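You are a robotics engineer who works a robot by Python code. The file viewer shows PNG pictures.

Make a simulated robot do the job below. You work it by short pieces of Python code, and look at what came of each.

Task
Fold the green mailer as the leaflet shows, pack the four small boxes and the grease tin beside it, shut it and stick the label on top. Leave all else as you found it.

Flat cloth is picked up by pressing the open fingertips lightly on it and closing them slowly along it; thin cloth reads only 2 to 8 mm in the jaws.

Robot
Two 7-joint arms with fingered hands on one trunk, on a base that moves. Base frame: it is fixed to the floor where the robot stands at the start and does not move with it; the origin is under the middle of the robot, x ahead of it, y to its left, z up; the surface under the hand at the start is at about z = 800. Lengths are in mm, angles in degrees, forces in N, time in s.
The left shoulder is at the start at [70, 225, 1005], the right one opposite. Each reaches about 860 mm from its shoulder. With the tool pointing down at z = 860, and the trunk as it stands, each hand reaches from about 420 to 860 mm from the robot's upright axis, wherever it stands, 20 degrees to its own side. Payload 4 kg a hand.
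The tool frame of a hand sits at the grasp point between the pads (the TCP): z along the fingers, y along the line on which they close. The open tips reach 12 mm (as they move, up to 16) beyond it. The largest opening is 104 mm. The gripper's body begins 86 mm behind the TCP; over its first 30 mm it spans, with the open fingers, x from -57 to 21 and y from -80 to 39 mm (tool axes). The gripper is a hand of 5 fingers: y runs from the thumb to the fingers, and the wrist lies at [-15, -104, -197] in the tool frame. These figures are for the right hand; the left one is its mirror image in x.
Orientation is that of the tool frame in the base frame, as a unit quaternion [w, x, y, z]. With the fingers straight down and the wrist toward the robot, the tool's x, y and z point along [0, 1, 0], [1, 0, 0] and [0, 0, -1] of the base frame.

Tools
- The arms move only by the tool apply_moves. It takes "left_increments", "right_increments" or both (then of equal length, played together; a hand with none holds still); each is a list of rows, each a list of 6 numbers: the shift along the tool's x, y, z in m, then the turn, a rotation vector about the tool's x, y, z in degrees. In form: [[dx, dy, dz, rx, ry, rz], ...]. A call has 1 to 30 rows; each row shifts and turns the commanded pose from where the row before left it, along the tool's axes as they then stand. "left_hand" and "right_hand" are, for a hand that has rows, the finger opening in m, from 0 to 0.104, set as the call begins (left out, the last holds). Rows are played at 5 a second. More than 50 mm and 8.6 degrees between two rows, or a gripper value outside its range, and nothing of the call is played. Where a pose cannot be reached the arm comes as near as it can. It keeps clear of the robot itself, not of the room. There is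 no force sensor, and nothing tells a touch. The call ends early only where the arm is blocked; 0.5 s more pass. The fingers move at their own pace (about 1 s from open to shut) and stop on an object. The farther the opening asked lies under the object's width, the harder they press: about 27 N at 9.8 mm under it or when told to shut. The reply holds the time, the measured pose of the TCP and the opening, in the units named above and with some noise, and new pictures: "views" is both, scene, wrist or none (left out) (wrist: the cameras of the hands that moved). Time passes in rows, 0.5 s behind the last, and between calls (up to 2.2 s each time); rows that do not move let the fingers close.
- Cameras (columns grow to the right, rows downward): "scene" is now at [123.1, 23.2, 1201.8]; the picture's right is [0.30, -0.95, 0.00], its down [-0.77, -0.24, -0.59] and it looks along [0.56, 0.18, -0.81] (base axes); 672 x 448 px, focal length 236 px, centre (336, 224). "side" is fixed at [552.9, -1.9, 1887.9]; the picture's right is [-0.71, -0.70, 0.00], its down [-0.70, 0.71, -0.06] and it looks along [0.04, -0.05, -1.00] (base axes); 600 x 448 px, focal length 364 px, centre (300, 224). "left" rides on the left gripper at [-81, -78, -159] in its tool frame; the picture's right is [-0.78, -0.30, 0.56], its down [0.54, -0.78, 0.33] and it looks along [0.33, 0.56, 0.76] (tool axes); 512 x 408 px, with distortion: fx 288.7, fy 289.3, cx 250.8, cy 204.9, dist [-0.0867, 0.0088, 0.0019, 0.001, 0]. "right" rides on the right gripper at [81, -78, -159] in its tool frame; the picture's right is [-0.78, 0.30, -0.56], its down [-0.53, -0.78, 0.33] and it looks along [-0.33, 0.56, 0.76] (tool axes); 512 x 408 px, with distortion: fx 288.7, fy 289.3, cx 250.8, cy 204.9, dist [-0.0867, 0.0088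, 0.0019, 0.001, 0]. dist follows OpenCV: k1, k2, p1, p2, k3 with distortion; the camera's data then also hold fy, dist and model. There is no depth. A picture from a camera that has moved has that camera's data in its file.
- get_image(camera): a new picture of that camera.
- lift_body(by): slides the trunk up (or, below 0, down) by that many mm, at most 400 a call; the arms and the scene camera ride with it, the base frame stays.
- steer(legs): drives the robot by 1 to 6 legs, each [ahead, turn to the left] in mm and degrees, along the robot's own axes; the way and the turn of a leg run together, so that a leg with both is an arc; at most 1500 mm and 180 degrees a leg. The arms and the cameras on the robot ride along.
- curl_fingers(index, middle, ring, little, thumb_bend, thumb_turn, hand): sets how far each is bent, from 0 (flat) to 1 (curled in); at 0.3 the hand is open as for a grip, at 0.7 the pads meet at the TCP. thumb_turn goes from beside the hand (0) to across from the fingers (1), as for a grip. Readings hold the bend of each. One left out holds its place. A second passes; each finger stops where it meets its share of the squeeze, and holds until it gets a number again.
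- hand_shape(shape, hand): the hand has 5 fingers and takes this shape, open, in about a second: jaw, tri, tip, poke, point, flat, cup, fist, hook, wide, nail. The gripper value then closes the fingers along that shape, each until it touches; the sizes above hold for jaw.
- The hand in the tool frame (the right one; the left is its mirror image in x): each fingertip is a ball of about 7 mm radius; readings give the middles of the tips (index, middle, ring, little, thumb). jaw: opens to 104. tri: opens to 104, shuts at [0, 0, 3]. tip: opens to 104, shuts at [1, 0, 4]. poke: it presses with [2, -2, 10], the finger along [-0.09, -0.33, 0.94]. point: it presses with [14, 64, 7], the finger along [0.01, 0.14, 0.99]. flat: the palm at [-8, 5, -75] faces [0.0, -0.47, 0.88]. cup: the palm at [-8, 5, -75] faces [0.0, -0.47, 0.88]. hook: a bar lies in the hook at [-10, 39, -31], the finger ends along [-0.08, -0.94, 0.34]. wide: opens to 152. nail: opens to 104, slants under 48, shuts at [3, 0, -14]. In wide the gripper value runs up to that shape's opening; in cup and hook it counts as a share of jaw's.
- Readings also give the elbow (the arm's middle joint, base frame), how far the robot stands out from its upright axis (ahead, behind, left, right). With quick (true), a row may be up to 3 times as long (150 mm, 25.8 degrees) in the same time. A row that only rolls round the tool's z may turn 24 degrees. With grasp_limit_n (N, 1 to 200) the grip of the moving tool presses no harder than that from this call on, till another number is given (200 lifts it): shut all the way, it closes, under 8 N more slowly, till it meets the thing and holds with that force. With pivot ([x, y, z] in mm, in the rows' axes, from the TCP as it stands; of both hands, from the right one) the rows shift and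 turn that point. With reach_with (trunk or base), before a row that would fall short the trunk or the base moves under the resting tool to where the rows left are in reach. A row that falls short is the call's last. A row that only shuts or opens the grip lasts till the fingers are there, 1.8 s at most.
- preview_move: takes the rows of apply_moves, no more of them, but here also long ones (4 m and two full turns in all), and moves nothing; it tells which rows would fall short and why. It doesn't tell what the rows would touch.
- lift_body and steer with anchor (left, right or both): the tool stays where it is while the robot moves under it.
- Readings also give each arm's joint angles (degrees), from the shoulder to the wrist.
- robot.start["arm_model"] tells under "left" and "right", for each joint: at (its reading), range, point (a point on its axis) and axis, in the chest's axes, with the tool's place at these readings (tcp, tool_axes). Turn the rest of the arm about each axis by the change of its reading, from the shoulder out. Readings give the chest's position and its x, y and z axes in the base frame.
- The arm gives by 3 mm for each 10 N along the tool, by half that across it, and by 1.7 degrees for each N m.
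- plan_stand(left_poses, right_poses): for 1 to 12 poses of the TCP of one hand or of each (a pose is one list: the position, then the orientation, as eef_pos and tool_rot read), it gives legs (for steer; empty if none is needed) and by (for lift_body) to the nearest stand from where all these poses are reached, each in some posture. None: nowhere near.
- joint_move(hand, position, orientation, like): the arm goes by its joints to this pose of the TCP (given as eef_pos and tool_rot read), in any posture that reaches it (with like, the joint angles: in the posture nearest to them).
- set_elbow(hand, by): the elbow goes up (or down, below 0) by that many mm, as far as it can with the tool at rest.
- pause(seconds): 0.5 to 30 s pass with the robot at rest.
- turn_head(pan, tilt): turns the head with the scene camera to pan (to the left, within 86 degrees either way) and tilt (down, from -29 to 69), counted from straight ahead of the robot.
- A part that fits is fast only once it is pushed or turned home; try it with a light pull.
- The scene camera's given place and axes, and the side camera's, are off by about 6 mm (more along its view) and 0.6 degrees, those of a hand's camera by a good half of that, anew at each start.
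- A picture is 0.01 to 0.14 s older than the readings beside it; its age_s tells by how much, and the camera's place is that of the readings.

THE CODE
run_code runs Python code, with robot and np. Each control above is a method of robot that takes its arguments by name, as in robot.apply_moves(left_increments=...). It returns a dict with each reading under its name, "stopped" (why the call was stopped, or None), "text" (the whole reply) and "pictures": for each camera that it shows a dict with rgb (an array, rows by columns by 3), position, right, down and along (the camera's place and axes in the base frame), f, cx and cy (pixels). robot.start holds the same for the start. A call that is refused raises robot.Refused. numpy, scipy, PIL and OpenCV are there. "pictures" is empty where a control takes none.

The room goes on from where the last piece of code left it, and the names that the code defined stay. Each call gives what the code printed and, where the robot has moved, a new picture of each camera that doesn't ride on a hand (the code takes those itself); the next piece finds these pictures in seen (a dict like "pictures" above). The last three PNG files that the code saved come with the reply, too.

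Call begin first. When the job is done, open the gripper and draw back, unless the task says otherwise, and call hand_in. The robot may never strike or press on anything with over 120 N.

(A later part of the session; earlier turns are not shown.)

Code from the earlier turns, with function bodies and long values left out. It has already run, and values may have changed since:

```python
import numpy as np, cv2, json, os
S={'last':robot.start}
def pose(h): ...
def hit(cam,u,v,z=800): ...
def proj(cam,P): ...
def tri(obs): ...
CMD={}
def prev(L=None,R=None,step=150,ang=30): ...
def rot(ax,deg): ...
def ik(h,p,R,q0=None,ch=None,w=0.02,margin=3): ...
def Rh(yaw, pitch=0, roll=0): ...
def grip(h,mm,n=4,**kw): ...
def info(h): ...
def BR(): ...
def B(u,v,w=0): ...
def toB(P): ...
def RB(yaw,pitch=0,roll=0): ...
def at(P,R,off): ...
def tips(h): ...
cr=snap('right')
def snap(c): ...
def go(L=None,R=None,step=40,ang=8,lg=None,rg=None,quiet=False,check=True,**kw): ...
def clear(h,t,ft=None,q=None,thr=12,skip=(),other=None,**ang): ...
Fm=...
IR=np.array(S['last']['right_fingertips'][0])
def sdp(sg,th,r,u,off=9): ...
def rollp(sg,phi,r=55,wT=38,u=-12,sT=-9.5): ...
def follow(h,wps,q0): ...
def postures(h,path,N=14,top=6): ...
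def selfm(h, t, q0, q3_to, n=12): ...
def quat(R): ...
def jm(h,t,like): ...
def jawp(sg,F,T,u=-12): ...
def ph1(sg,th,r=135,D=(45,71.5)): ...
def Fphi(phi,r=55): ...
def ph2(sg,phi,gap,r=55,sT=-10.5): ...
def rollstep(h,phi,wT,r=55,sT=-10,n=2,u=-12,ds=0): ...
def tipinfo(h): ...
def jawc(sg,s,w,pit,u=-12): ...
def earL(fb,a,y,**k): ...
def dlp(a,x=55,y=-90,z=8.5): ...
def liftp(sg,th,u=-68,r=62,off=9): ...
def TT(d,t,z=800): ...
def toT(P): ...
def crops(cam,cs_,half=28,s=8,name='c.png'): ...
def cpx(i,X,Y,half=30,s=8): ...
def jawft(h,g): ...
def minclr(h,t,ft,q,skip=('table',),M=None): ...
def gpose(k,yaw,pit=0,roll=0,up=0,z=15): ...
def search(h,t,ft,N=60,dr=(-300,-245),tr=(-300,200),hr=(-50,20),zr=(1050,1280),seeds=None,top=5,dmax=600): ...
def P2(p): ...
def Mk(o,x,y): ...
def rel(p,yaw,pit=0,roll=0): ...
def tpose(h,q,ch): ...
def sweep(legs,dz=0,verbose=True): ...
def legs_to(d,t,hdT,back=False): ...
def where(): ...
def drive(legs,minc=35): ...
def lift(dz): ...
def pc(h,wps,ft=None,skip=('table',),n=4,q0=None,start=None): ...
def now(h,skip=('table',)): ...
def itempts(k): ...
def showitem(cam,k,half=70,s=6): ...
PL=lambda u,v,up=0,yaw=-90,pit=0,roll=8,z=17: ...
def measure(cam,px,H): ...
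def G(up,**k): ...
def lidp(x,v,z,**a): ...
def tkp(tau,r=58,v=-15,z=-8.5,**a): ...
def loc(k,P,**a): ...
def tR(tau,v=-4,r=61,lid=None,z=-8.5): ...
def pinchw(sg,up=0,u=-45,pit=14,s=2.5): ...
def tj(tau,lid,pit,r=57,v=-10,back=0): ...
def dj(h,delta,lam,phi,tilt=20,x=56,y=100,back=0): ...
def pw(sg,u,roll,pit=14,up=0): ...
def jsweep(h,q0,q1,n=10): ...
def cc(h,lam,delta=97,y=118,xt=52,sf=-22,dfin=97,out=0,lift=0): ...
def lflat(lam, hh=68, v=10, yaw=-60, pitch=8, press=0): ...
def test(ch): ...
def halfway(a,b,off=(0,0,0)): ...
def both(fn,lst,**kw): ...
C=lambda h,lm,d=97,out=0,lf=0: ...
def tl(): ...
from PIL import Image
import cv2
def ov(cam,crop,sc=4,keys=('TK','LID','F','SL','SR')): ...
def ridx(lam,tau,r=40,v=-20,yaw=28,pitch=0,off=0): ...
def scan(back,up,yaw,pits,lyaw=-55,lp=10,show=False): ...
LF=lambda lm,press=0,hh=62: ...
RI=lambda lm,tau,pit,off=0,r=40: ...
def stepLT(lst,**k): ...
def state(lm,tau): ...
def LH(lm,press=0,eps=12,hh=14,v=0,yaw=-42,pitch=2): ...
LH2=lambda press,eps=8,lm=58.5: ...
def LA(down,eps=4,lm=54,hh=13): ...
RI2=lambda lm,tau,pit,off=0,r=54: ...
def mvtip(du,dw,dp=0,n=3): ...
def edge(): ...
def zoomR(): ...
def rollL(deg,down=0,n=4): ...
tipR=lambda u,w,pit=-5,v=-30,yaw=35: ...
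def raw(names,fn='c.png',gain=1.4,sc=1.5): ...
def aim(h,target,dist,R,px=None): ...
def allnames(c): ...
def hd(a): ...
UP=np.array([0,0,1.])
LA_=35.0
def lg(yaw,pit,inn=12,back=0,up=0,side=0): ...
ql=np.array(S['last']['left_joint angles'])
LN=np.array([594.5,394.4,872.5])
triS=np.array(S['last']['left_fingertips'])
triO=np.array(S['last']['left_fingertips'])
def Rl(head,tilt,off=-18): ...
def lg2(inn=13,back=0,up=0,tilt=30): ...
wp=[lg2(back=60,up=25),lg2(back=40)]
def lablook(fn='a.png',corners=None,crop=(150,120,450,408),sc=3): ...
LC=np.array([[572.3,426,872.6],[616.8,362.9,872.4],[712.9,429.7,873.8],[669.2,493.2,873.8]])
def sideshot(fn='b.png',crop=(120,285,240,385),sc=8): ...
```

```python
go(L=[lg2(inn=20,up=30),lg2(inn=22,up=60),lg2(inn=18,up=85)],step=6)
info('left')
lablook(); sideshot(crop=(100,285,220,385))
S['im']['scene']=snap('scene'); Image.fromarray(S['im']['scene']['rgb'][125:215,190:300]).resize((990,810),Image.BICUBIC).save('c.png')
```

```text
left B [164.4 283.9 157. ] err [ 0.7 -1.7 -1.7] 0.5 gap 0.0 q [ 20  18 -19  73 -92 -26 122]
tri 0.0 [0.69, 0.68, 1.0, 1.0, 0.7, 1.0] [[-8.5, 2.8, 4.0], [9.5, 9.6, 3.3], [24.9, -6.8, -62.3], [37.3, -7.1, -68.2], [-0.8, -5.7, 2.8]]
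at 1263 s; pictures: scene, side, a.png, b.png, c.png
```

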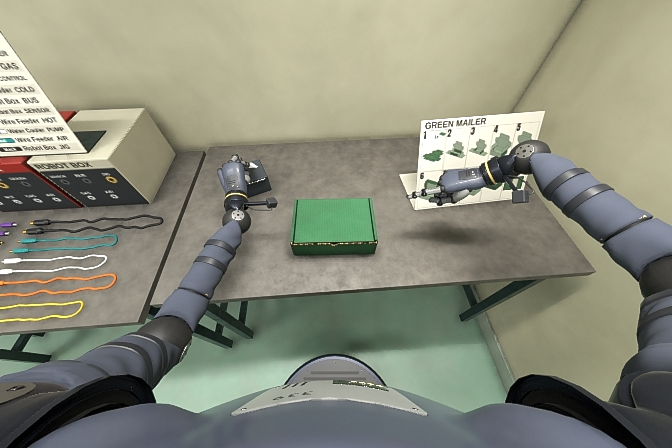

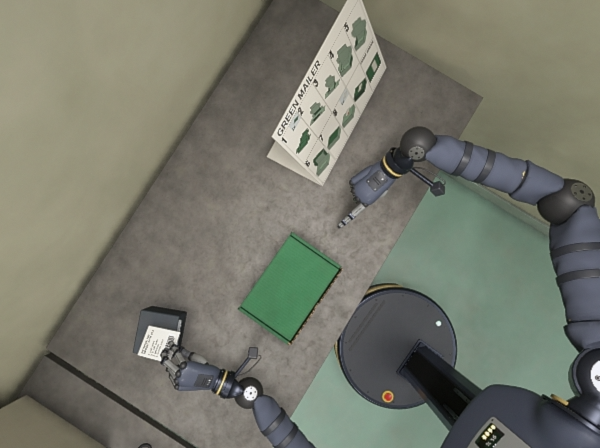

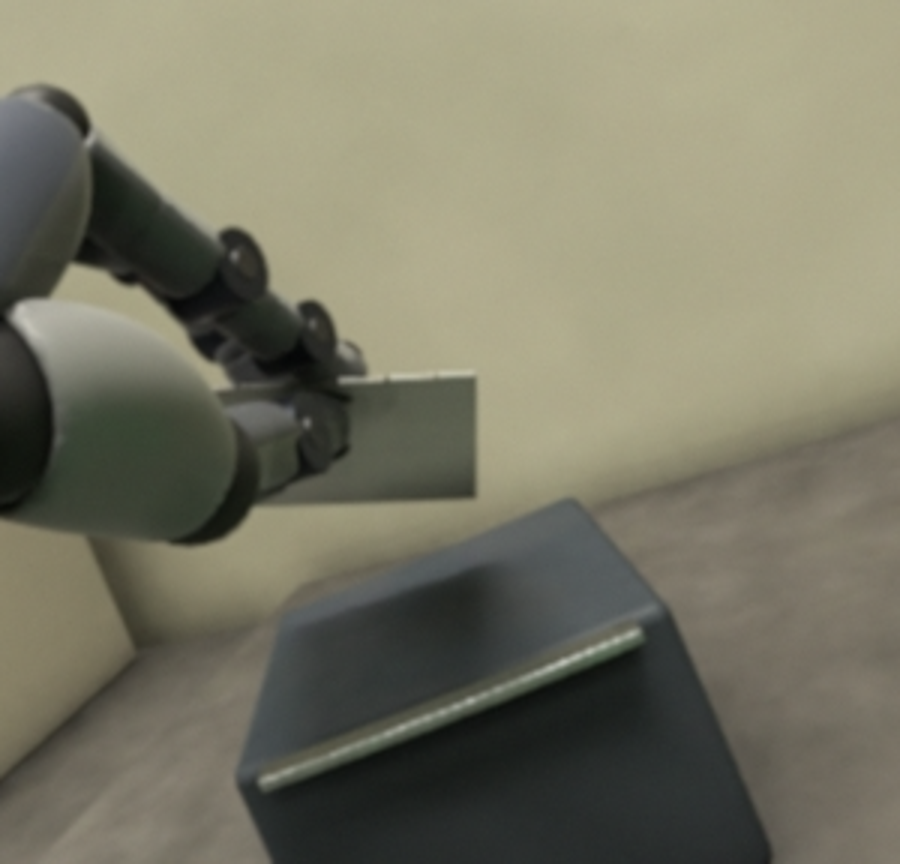

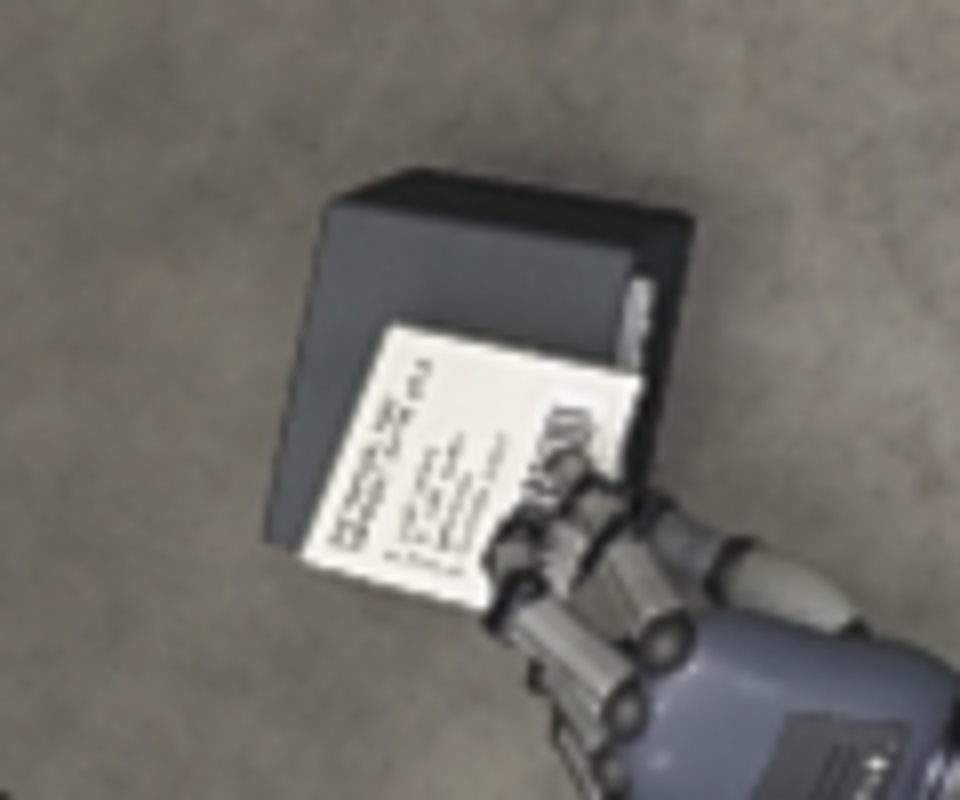

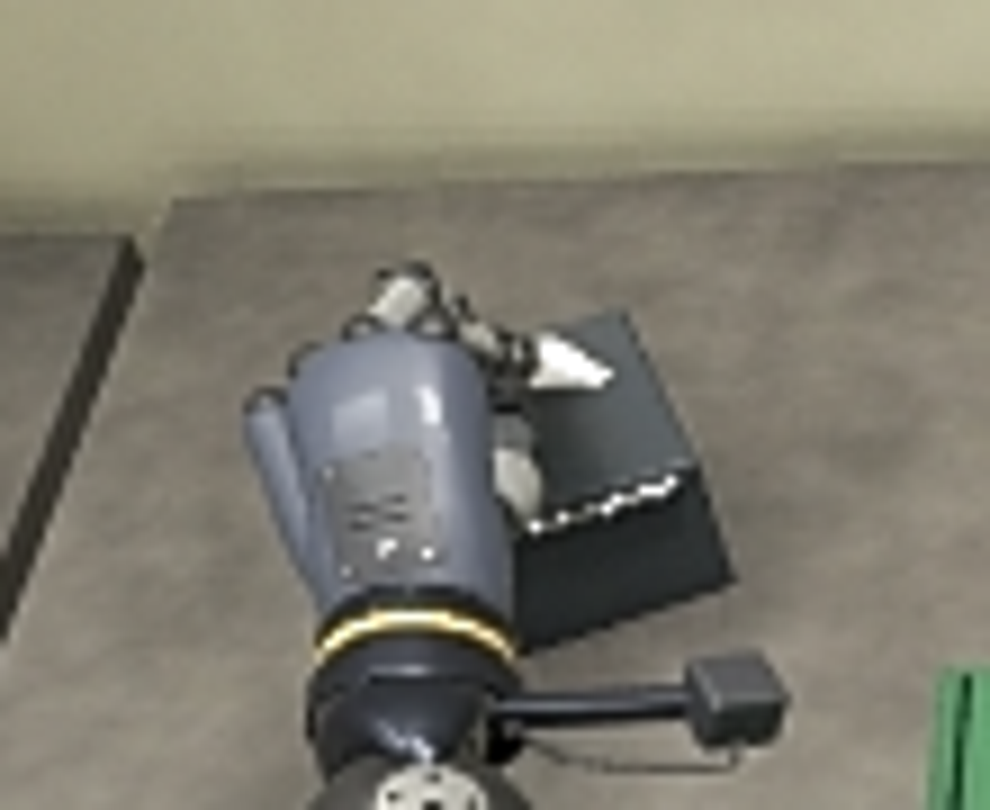

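```python
cL=S['im']['left']; cS=S['im']['side']; cC=S['im']['scene']
fL=lambda p,o=(150,120),s=3:(o[0]+p[0]/s-0.5,o[1]+p[1]/s-0.5)
fS=lambda p,o=(100,285),s=8:(o[0]+p[0]/s-0.5,o[1]+p[1]/s-0.5)
NR,e1=tri([(cL,*fL((476,371))),(cS,*fS((645,378)))]); FR_,e2=tri([(cL,*fL((476,497))),(cS,*fS((390,323)))])
print(NR,e1,FR_,e2,np.linalg.norm(NR-FR_))
def ray(cam,px):
    a=hit(cam,*px,900.); b=hit(cam,*px,1000.); return a,b
def onplane(camA,pxA,camB,p1,p2):
    # point on ray A that lies in the plane through camB centre and two of its pixels
    o=np.array(camB['position'],float); n=np.cross(hit(camB,*p1,700.)-o,hit(camB,*p2,700.)-o)
    a,b=ray(camA,pxA); s=(n@(o-a))/(n@(b-a)); return a+s*(b-a)
FL_=onplane(cS,fS((302,558)),cL,fL((476,497)),fL((262,505)))
print(FL_,np.linalg.norm(FL_-FR_))
pT,RT=pose('left'); toH=lambda P:RT.T@(P-pT)
cr=(FL_-FR_)/np.linalg.norm(FL_-FR_); ax=(FR_-NR)/np.linalg.norm(FR_-NR)
print('cross',cr.round(2),'axis',ax.round(2),np.degrees(np.arccos(cr@ax)))
np.set_printoptions(precision=2)
print('in hand NR',toH(NR),'FR',toH(FR_),'FL',toH(FL_),'cross',RT.T@cr,'axis',RT.T@ax)
np.set_printoptions(precision=1)
```

```text
[618.1 364.  947.9] [1.1, 1.1] [695.8 431.9 896.2] [0.9, 0.9] 115.43942329390838
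Traceback (most recent call last):
  File "code280", line 12, in <module>
    FL_=onplane(cS,fS((302,558)),cL,fL((476,497)),fL((262,505)))
  File "code280", line 10, in onplane
    o=np.array(camB['position'],float); n=np.cross(hit(camB,*p1,700.)-o,hit(camB,*p2,700.)-o)
                                                   ~~~^^^^^^^^^^^^^^^
  File "code2", line 23, in hit
    o,d=ray(cam,u,v); return o+d*(z-o[2])/d[2]
        ~~~^^^^^^^^^
TypeError: ray() takes 2 positional arguments but 3 were given
at 1263 s; pictures: none, as the robot has not moved
```

```python
def ray(cam,u,v):
    fx=cam['f']; fy=cam.get('fy',fx)
    if cam.get('dist') is not None:
        K_=np.array([[fx,0,cam['cx']],[0,fy,cam['cy']],[0,0,1.]])
        x,y=cv2.undistortPoints(np.array([[[u,v]]],float),K_,np.array(cam['dist'],float))[0,0]
    else: x,y=(u-cam['cx'])/fx,(v-cam['cy'])/fy
    d=np.array(cam['right'])*x+np.array(cam['down'])*y+np.array(cam['along'])
    return np.array(cam['position'],float),d/np.linalg.norm(d)
for cam in (cL,cS,cC):
    px=np.array(proj(cam,FR_)).ravel()[:2]; print(hit(cam,*px,FR_[2])-FR_)
print(tri([(cL,*fL((476,371))),(cS,*fS((645,378)))]))
def onplane(camA,pxA,camB,p1,p2):
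    o,d1=ray(camB,*p1); n=np.cross(d1,ray(camB,*p2)[1]); a,d=ray(camA,*pxA)
    return a+d*(n@(o-a))/(n@d)
FL_=onplane(cS,fS((302,558)),cL,fL((476,497)),fL((262,505)))
print(FL_,np.linalg.norm(FL_-FR_))
pT,RT=pose('left'); toH=lambda P:RT.T@(P-pT)
cr=(FL_-FR_)/np.linalg.norm(FL_-FR_); ax=(FR_-NR)/np.linalg.norm(FR_-NR)
np.set_printoptions(precision=2)
print('cross',cr.round(2),'axis',ax.round(2),np.degrees(np.arccos(cr@ax)))
print('in hand NR',toH(NR),'FR',toH(FR_),'FL',toH(FL_),'cross',RT.T@cr,'axis',RT.T@ax)
np.set_printoptions(precision=1)
```

```text
[0. 0. 0.]
[0.  0.1 0. ]
[-0.  -0.1  0. ]
(array([618.1, 364. , 947.9]), [1.1, 1.1])
[657.5 494.1 922.2] 77.47641173914603
cross [-0.49  0.8   0.34] axis [ 0.67  0.59 -0.45] 90.62104696228282
in hand NR [-37.88 -14.79   4.66] FR [  8.65  -7.53 110.05] FL [74.93 16.84 78.2 ] cross [ 0.86  0.31 -0.41] axis [0.4  0.06 0.91]
at 1263 s; pictures: none, as the robot has not moved
```

```python
def setlab(NRh,FRh,FLh):
    global Lh,Fm
    c_=(FLh-FRh)/np.linalg.norm(FLh-FRh); a_=FRh-NRh; a_=a_-c_*(a_@c_); a_/=np.linalg.norm(a_)
    Lh=np.c_[a_,c_,np.cross(a_,c_)]; Fm=(FRh+FLh)/2
setlab(toH(NR),toH(FR_),toH(FL_))
def LP(beta,u=58,v=-19,w=100):
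    R=BR()@rot((0,1,0),beta)@Lh.T
    return (B(u,v,w)-R@Fm,R)
ftT=np.array(S['last']['left_fingertips']); ql=np.array(S['last']['left_joint angles'])
PIN=np.array([0,1.,3])
def LQ(beta,h,u=-42,v=-19):
    R=BR()@rot((0,1,0),beta)@Lh.T
    return (B(u,v,82+h)-R@PIN,R)
for beta in (15,22,30,38):
    t=LP(beta); q,e,_=ik('left',t[0],t[1],ql)
    print(beta,toB(t[0]).round(),q.round(),round(e,1),clear('left',t,ftT,q,thr=40,other=None)[:100])
    for h_ in (32,24,18):
        t=LQ(beta,h_); q,e,_=ik('left',t[0],t[1],q)
        print('   h',h_,q.round(),clear('left',t,ftT,q,thr=12,other=None)[:150])
wp=[(CMD['left'][0]+UP*35,CMD['left'][1])]
t=LP(27,w=125); wp+=[halfway(wp[0],t,(0,0,10)),t]
pc('left',wp,skip=())
print(prev(L=wp,step=30,ang=7)['text'][:100])
```

```text
15 [-41. -18. 128.] [   8.   10.  -54.   78. -120.  -57.  155.] 0.0 F:littleM+19,littleT+19,thumbP+20 LID:littleM+20,littleT+20,thumbM+22 TK:littleM+20,littleT+20,thumb
   h 32 [   8.    9.  -55.   74. -121.  -59.  157.] F:littleM+5,littleT+5,thumbM+7 LID:littleM+7,thumbM+8,littleT+8 TK:littleM+7,thumbM+8,littleT+8
   h 24 [   9.    9.  -55.   72. -121.  -60.  159.] F:littleM-2,littleT-1,thumbM-1 LID:thumbM+0,littleM+0,thumbT+3 TK:thumbM+0,littleM+0,littleT+3 table:wrist+6,forearm+9
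   h 18 [   9.    8.  -55.   71. -122.  -61.  160.] F:littleM-7,thumbM-7,ringM-3 LID:thumbM-6,littleM-5,thumbT-3 TK:thumbM-6,littleM-5,ringM-1 table:wrist+2,forearm+5
22 [-37. -18. 140.] [   5.    9.  -49.   87. -112.  -47.  146.] 0.0 F:littleM+36,littleT+37,thumbP+37 LID:littleM+37,littleT+37,thumbM+39 TK:littleM+37,littleT+37,thumb
   h 32 [   5.    9.  -51.   82. -114.  -51.  150.] F:littleM+11,littleT+12
   h 24 [   5.    9.  -52.   80. -115.  -52.  152.] F:littleM+4,thumbM+4,littleT+5 LID:thumbM+5,thumbT+6,littleM+6 TK:thumbM+5,littleM+6,littleT+8
   h 18 [   6.    9.  -52.   78. -116.  -52.  153.] F:littleM-2,thumbM-2,littleT+0 LID:thumbM-1,thumbT+0,littleM+0 TK:thumbM-1,littleM+0,littleP+4
30 [-30. -18. 153.] [  0.   6. -41.  95. -99. -35. 130.] 0.0 
   h 32 [   1.    8.  -45.   89. -106.  -41.  139.] 
   h 24 [   1.    8.  -46.   87. -107.  -42.  141.] F:thumbM+10,littleM+10,littleT+12 LID:thumbM+8,thumbT+9,littleM+12 TK:thumbM+10,littleM+12
   h 18 [   2.    8.  -46.   86. -107.  -43.  142.] F:thumbM+4,littleM+4,littleT+6 LID:thumbM+2,thumbT+3,littleM+6 TK:thumbM+4,littleM+6,littleP+7
38 [-22. -18. 165.] [  0.   4. -38. 101. -75. -33. 105.] 0.0 
   h 32 [ -1.   7. -43.  95. -88. -37. 122.] 
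   h 24 [ -0.   7. -43.  94. -89. -37. 124.] LID:thumbT+11,thumbM+12
   h 18 [ -0.   7. -44.  93. -91. -37. 126.] F:thumbM+10,littleM+11 LID:thumbT+5,thumbM+6,littleP+11 TK:thumbM+9,thumbT+10,littleM+11
[389. 253. 994.] [ 20  17 -15  79 -80 -23 107] IKerr 0.0 65 prFront:thumbT
[281. 108. 994.] [  6  10 -23  97 -82 -26 109] IKerr 0.0 80 SL:wrist
[173. -37. 973.] [   0    6  -41   97 -102  -36  130] IKerr 0.0 74 F:cuff
every row is in reach
left fingertips at the last pose, as now bent (base frame): [[468.0, 63.0, 978.0], [471.0, 82.0, 976.0], [406.0, 107.0, 978.0], [402.0, 119.0, 974.0], [464.0, 68.0, 967.0]]
every row is in reach
left fingertips at the last pose, as now bent (base frame): [[468.0, 63.0, 978
at 1263 s; pictures: scene, side
```

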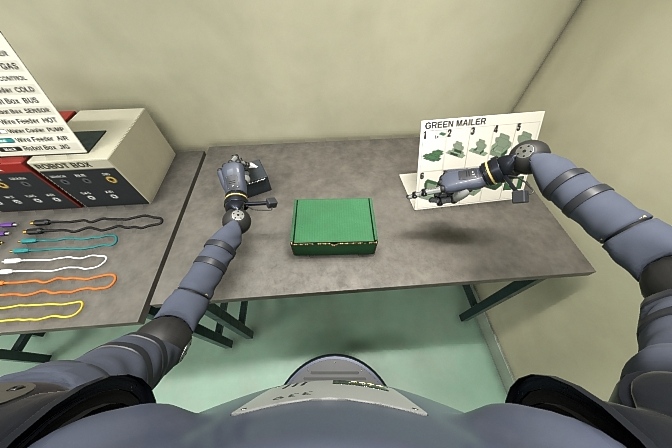

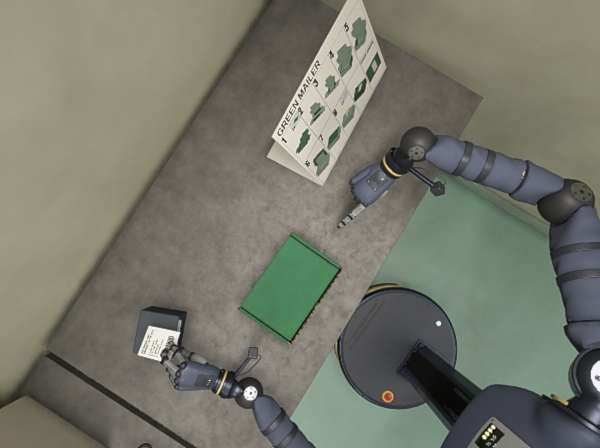

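```python
rP=lambda u,v,w,pit=-8,yaw=78: at(B(u,v,w),RB(yaw,pit),IR)
go(L=wp,R=[halfway(CMD['right'],rP(40,-125,135)),rP(40,-125,135)],step=20,ang=5)
info('left')
def labcorn():
    p,R=pose('left'); a_,c_=Lh[:,0],Lh[:,1]
    return np.array([p+R@(Fm+c_*38.7),p+R@(Fm-c_*38.7),p+R@(Fm-c_*38.7-a_*115.5),p+R@(Fm+c_*38.7-a_*115.5)])
TGT=np.array([B(58,19.5,83),B(58,-57.5,83),B(-58,-57.5,83),B(-58,19.5,83)])
def crop_ov(cam,crop,sc,polys):
    x0,y0,x1,y1=crop
    im=np.array(Image.fromarray(cam['rgb'][y0:y1,x0:x1]).resize(((x1-x0)*sc,(y1-y0)*sc),Image.BICUBIC))
    for pl,col in polys:
        P=[(np.array(proj(cam,c)).ravel()[:2]-[x0,y0]+0.5)*sc for c in pl]
        cv2.polylines(im,[np.array(P).round().astype(np.int32)],True,col,1,cv2.LINE_AA)
    return im
def lab3(held=True,cr=(60,40,380,340),cl=(150,120,450,408)):
    for c_ in ('left','right','scene','side'): S['im'][c_]=snap(c_)
    pol=([(labcorn(),(255,0,60))] if held else [])+[(TGT,(0,120,255))]
    Image.fromarray(crop_ov(S['im']['left'],cl,3,pol)).save('a.png')
    Image.fromarray(crop_ov(S['im']['right'],cr,3,pol)).save('b.png')
    Image.fromarray(crop_ov(S['im']['side'],(230,225,350,350),8,pol)).save('c.png')
lab3()
```

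```text
left B [-34.  -17.6 173.3] err [-1.  -0.1 -0.1] 0.1 gap 0.0 q [  5  11 -48  97 -95 -43 129]
right B [  32.5 -223.1  122.7] err [ 1.   1.  -0.5] 0.2 gap 45.7 q [ 63  37 -67  66  93 -70 -60]
tri 0.0 [0.69, 0.69, 1.0, 1.0, 0.7, 1.0] [[-8.5, 2.8, 4.0], [9.2, 9.3, 3.1], [24.9, -6.8, -62.3], [37.3, -7.1, -68.2], [-0.8, -5.7, 2.8]]
at 1269 s; pictures: scene, side, a.png, b.png, c.png
```

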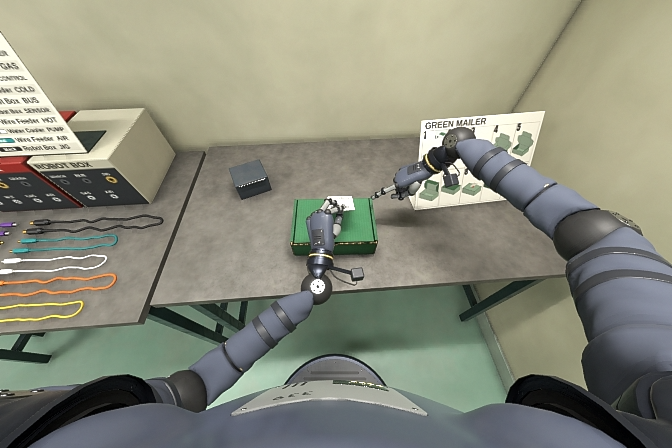

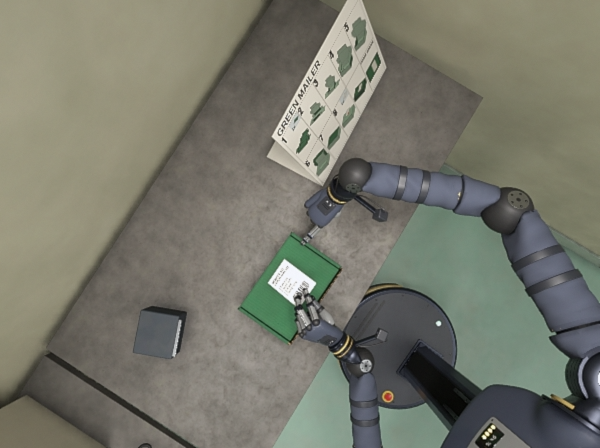

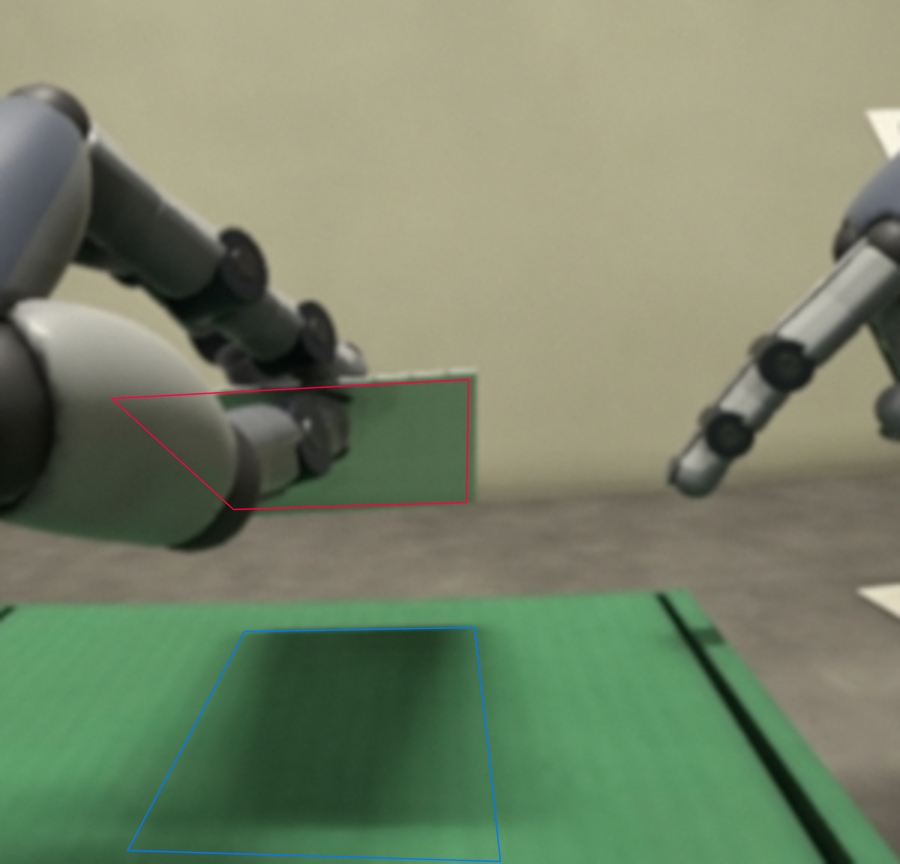

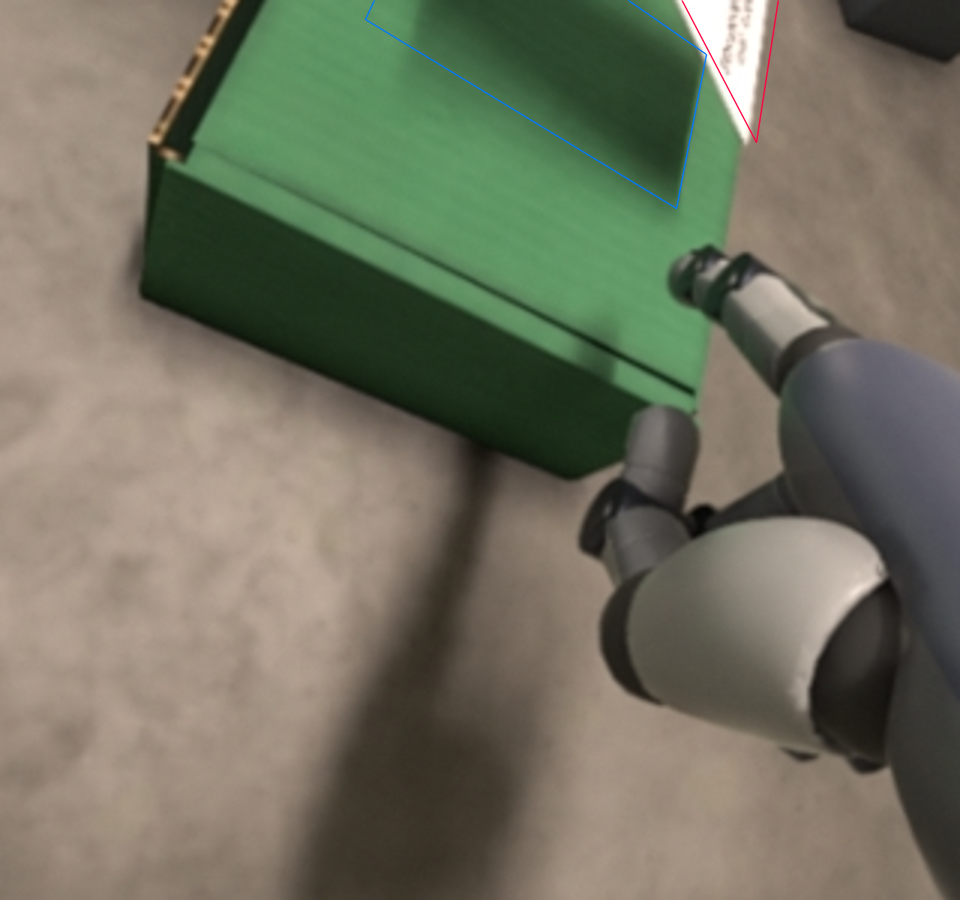

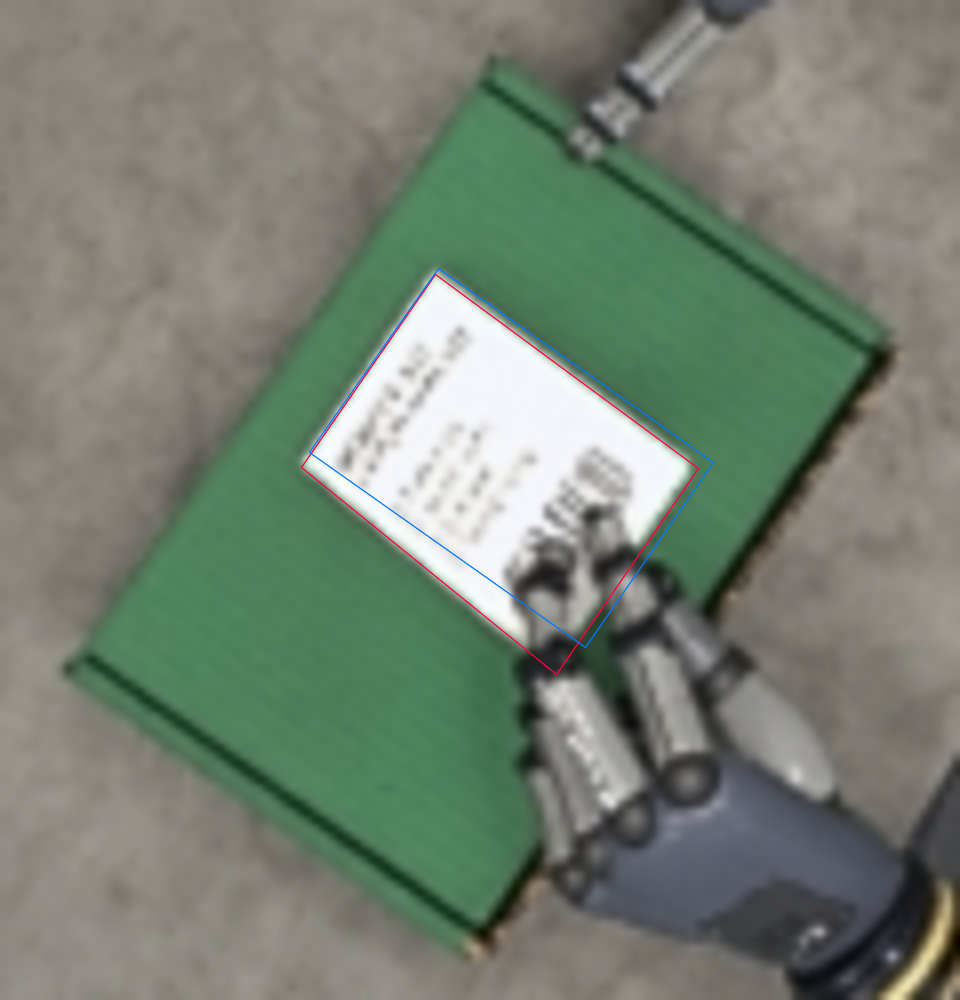

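```python
go(L=[LP(27,u=59,w=100),LP(27,u=59,w=87)],R=[rP(40,-105,135)],step=7)
lab3(cr=(100,0,400,260))
```

```text
left B [-33.7 -19.1 136.8] err [-1.7 -1.6  1.4] 0.1 gap 0.0 q [   6   11  -51   90 -101  -46  138]
right B [  31.8 -203.7  122.4] err [ 0.3  0.4 -0.8] 0.3 gap 45.7 q [ 63  36 -68  67  92 -69 -57]
at 1270 s; pictures: scene, side, a.png, b.png, c.png
```

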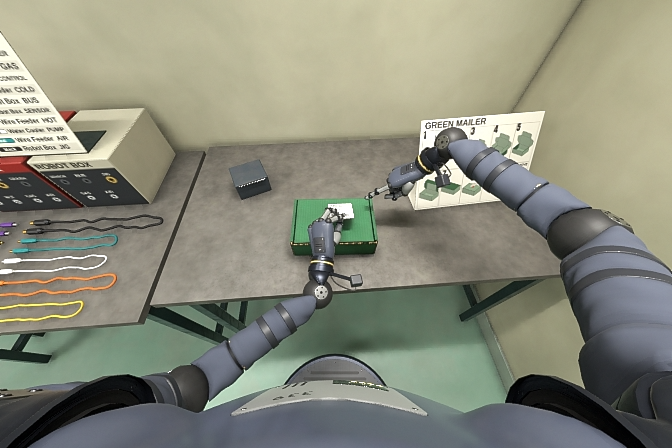

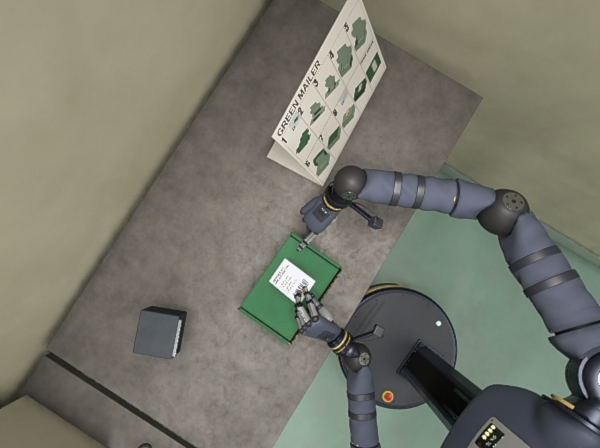

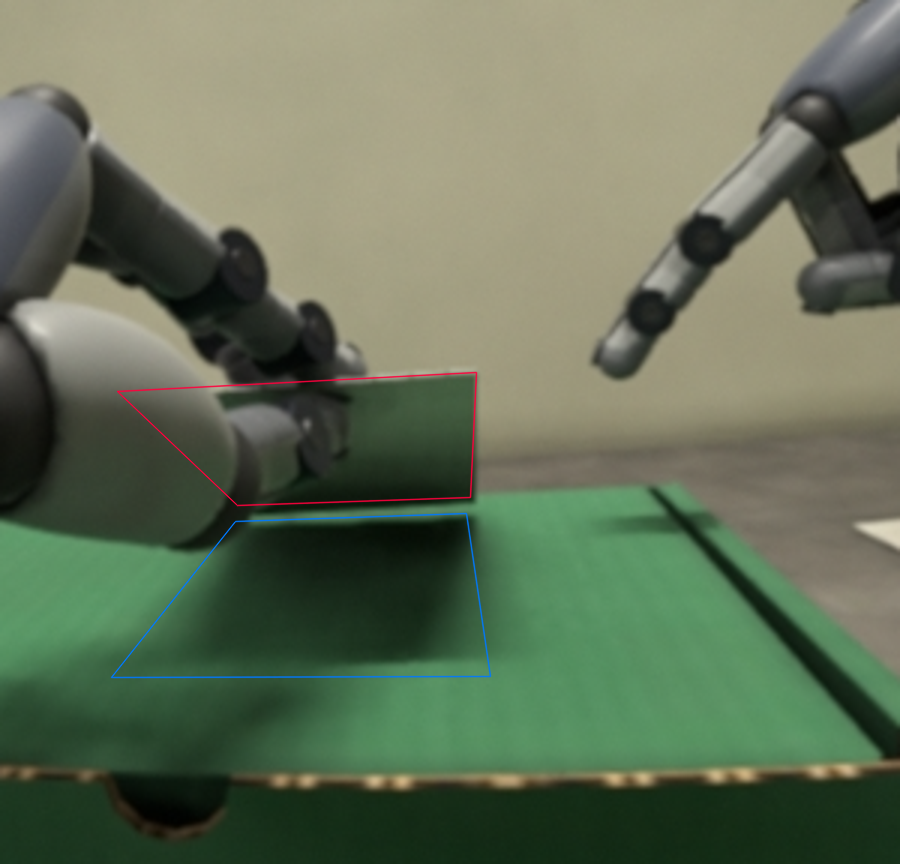

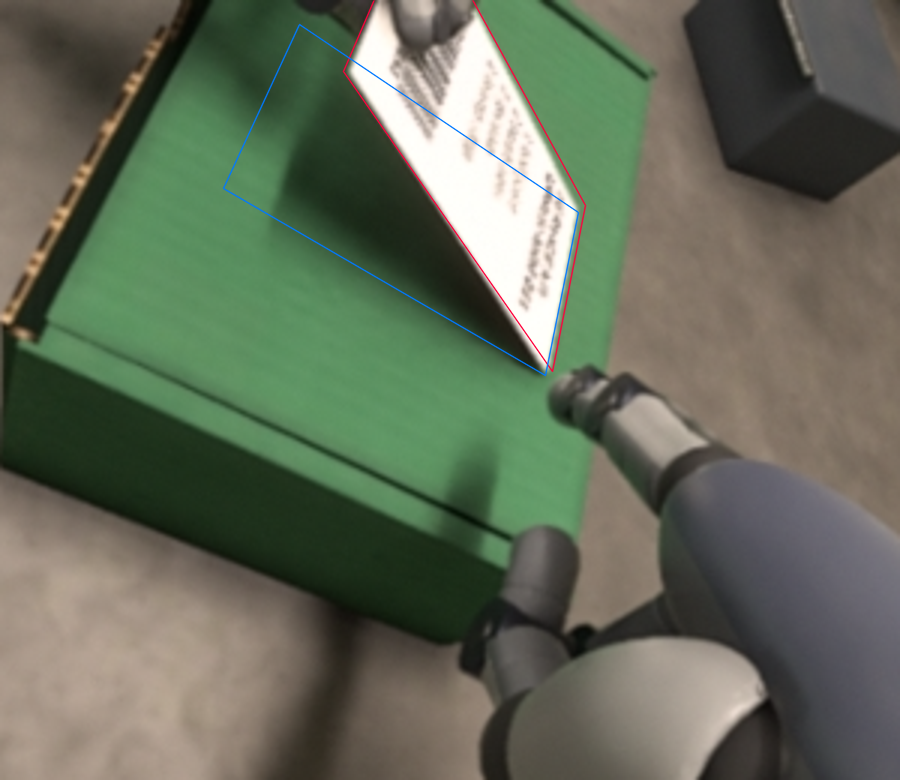

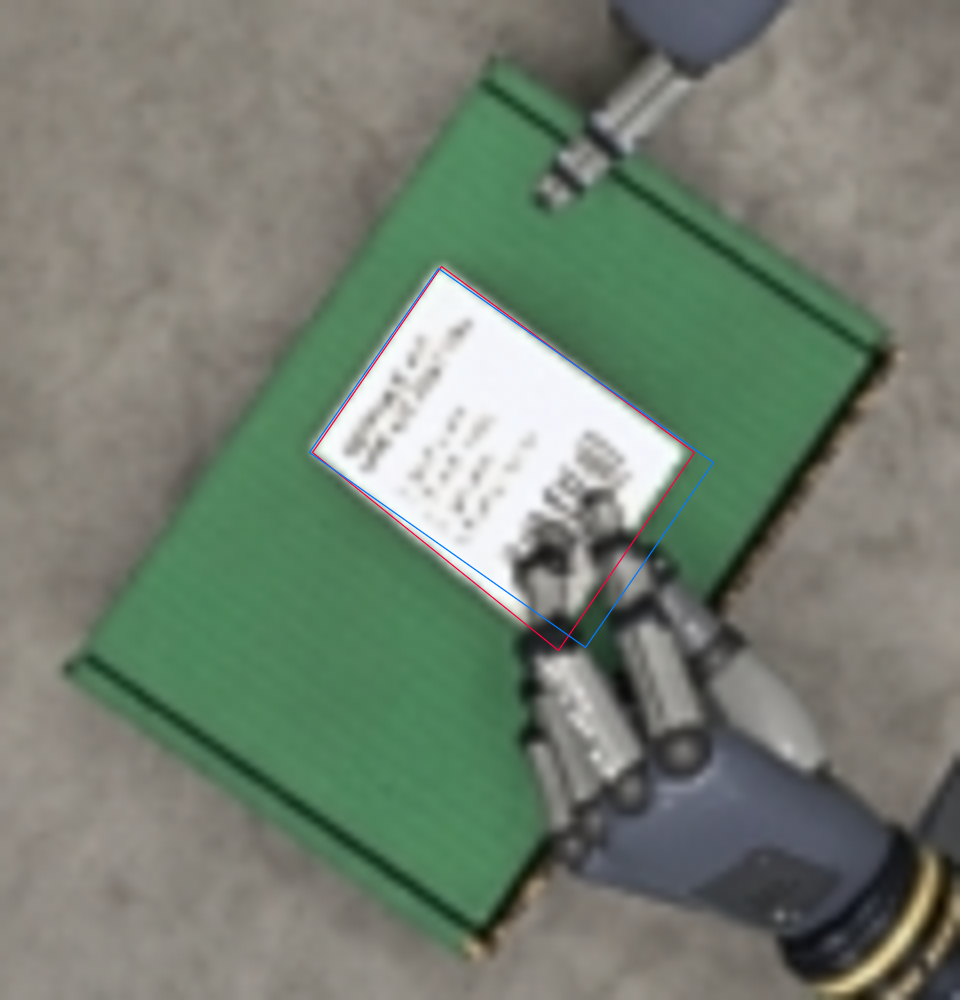

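```python
t0=LP(27,u=59,w=83); P0=toB(t0[0]+t0[1]@PIN); print(P0)
c0=np.hypot(59-P0[0],P0[2]-83); print(c0)
def arc(h,beta=27): return LQ(beta,h+1,u=59-np.sqrt(c0**2-h**2),v=P0[1]+0.8)
go(L=[arc(h_) for h_ in (P0[2]-83,42,36,30,25)],step=3)
info('left')
lab3(held=False,cr=(100,0,400,260))
```

```text
[-29.  -18.4 131.2]
100.3148403984747
left B [-42.1 -18.5 106.5] err [-0.9 -1.8 -1.7] 0.1 gap 0.0 q [   6   11  -54   85 -104  -50  144]
tri 0.0 [0.69, 0.69, 1.0, 1.0, 0.7, 1.0] [[-8.5, 2.8, 4.0], [9.2, 9.3, 3.1], [24.9, -6.8, -62.3], [37.3, -7.1, -68.2], [0.1, -6.6, 3.2]]
at 1273 s; pictures: scene, side, a.png, b.png, c.png
```

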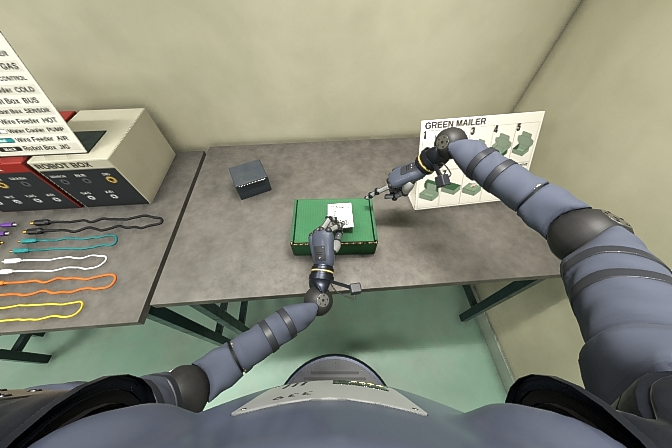

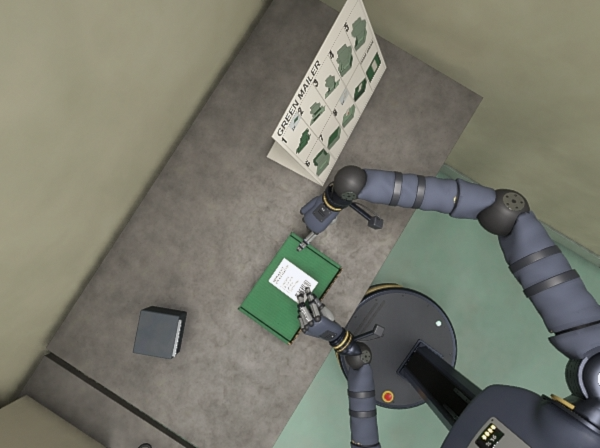

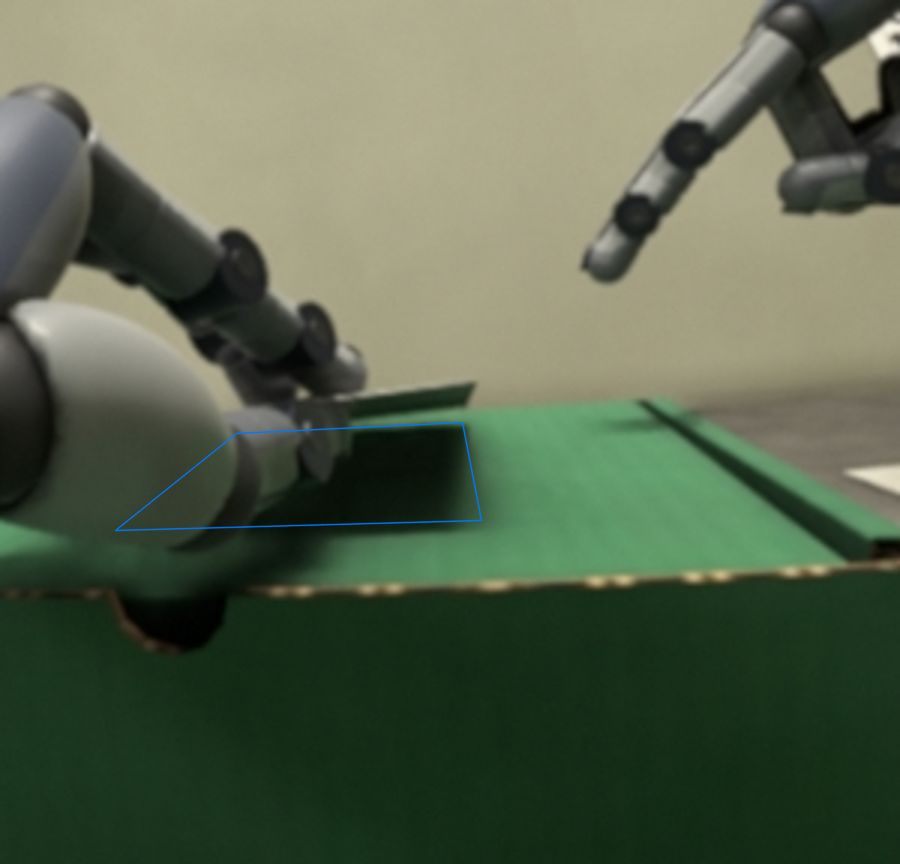

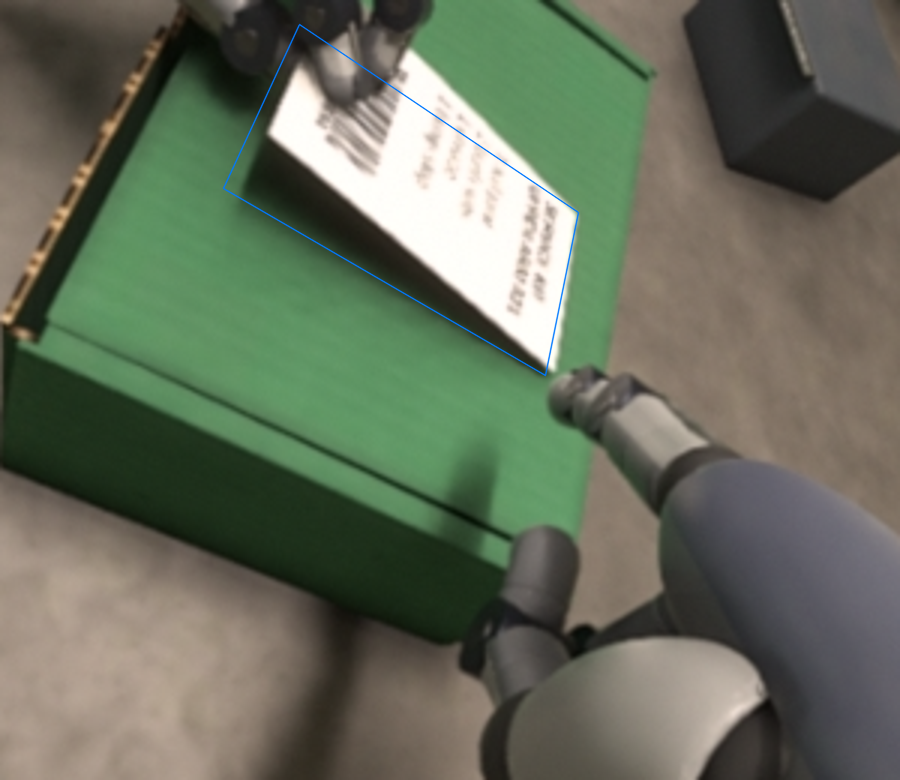

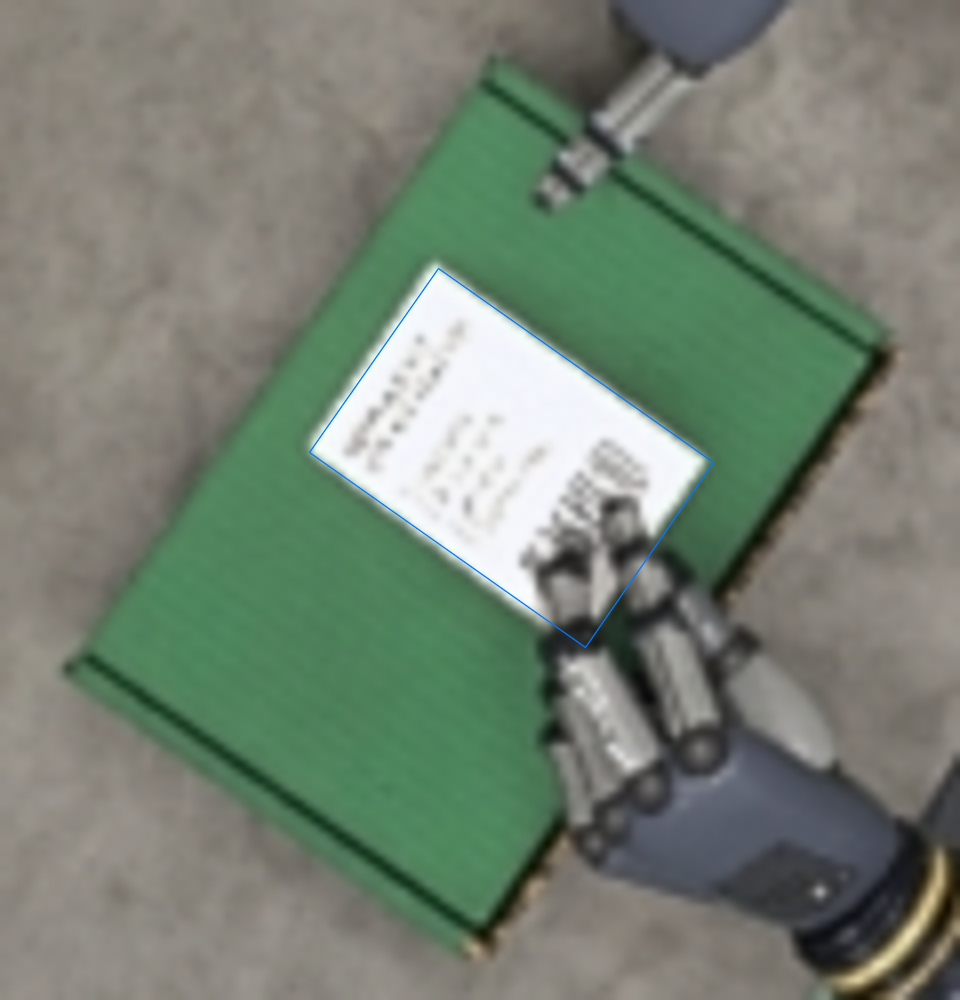

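```python
ftR=np.array(S['last']['right_fingertips'])
print(clear('right',rP(49,-21,88),ftR,None,thr=20,other=None))
go(R=[rP(48,-50,122),rP(49,-21,108)],step=14,quiet=True)
go(R=[rP(49,-21,96),rP(49,-21,87)],step=3)
print(toB(tips('right')[0])); info('right'); info('left')
lab3(held=False,cr=(100,0,400,260))
```

```text
PR:ringP+19,ringM+20 IR:ringP+19,ringM+20 LID:indexT-3,indexM+8,thumbT+14
right B [  41.6 -121.    78.8] err [ 1.1 -0.9  3.6] 0.6 gap 46.4 q [ 61  24 -70  59  88 -63 -55]
[ 50.5 -20.8  91.9]
fingers 46.4 [0.0, 1.0, 1.0, 1.0, 1.0, 0.93] [[12.2, 97.3, -26.0], [-8.6, -7.3, -58.5], [-24.3, -9.8, -62.9], [-37.0, -9.1, -66.5], [11.3, 36.2, -33.8]]
tri 0.0 [0.69, 0.68, 1.0, 1.0, 0.7, 1.0] [[-8.5, 2.8, 4.0], [8.8, 11.2, 2.5], [24.9, -6.8, -62.3], [37.3, -7.1, -68.2], [0.4, -5.9, 2.9]]
at 1278 s; pictures: scene, side, a.png, b.png, c.png
```

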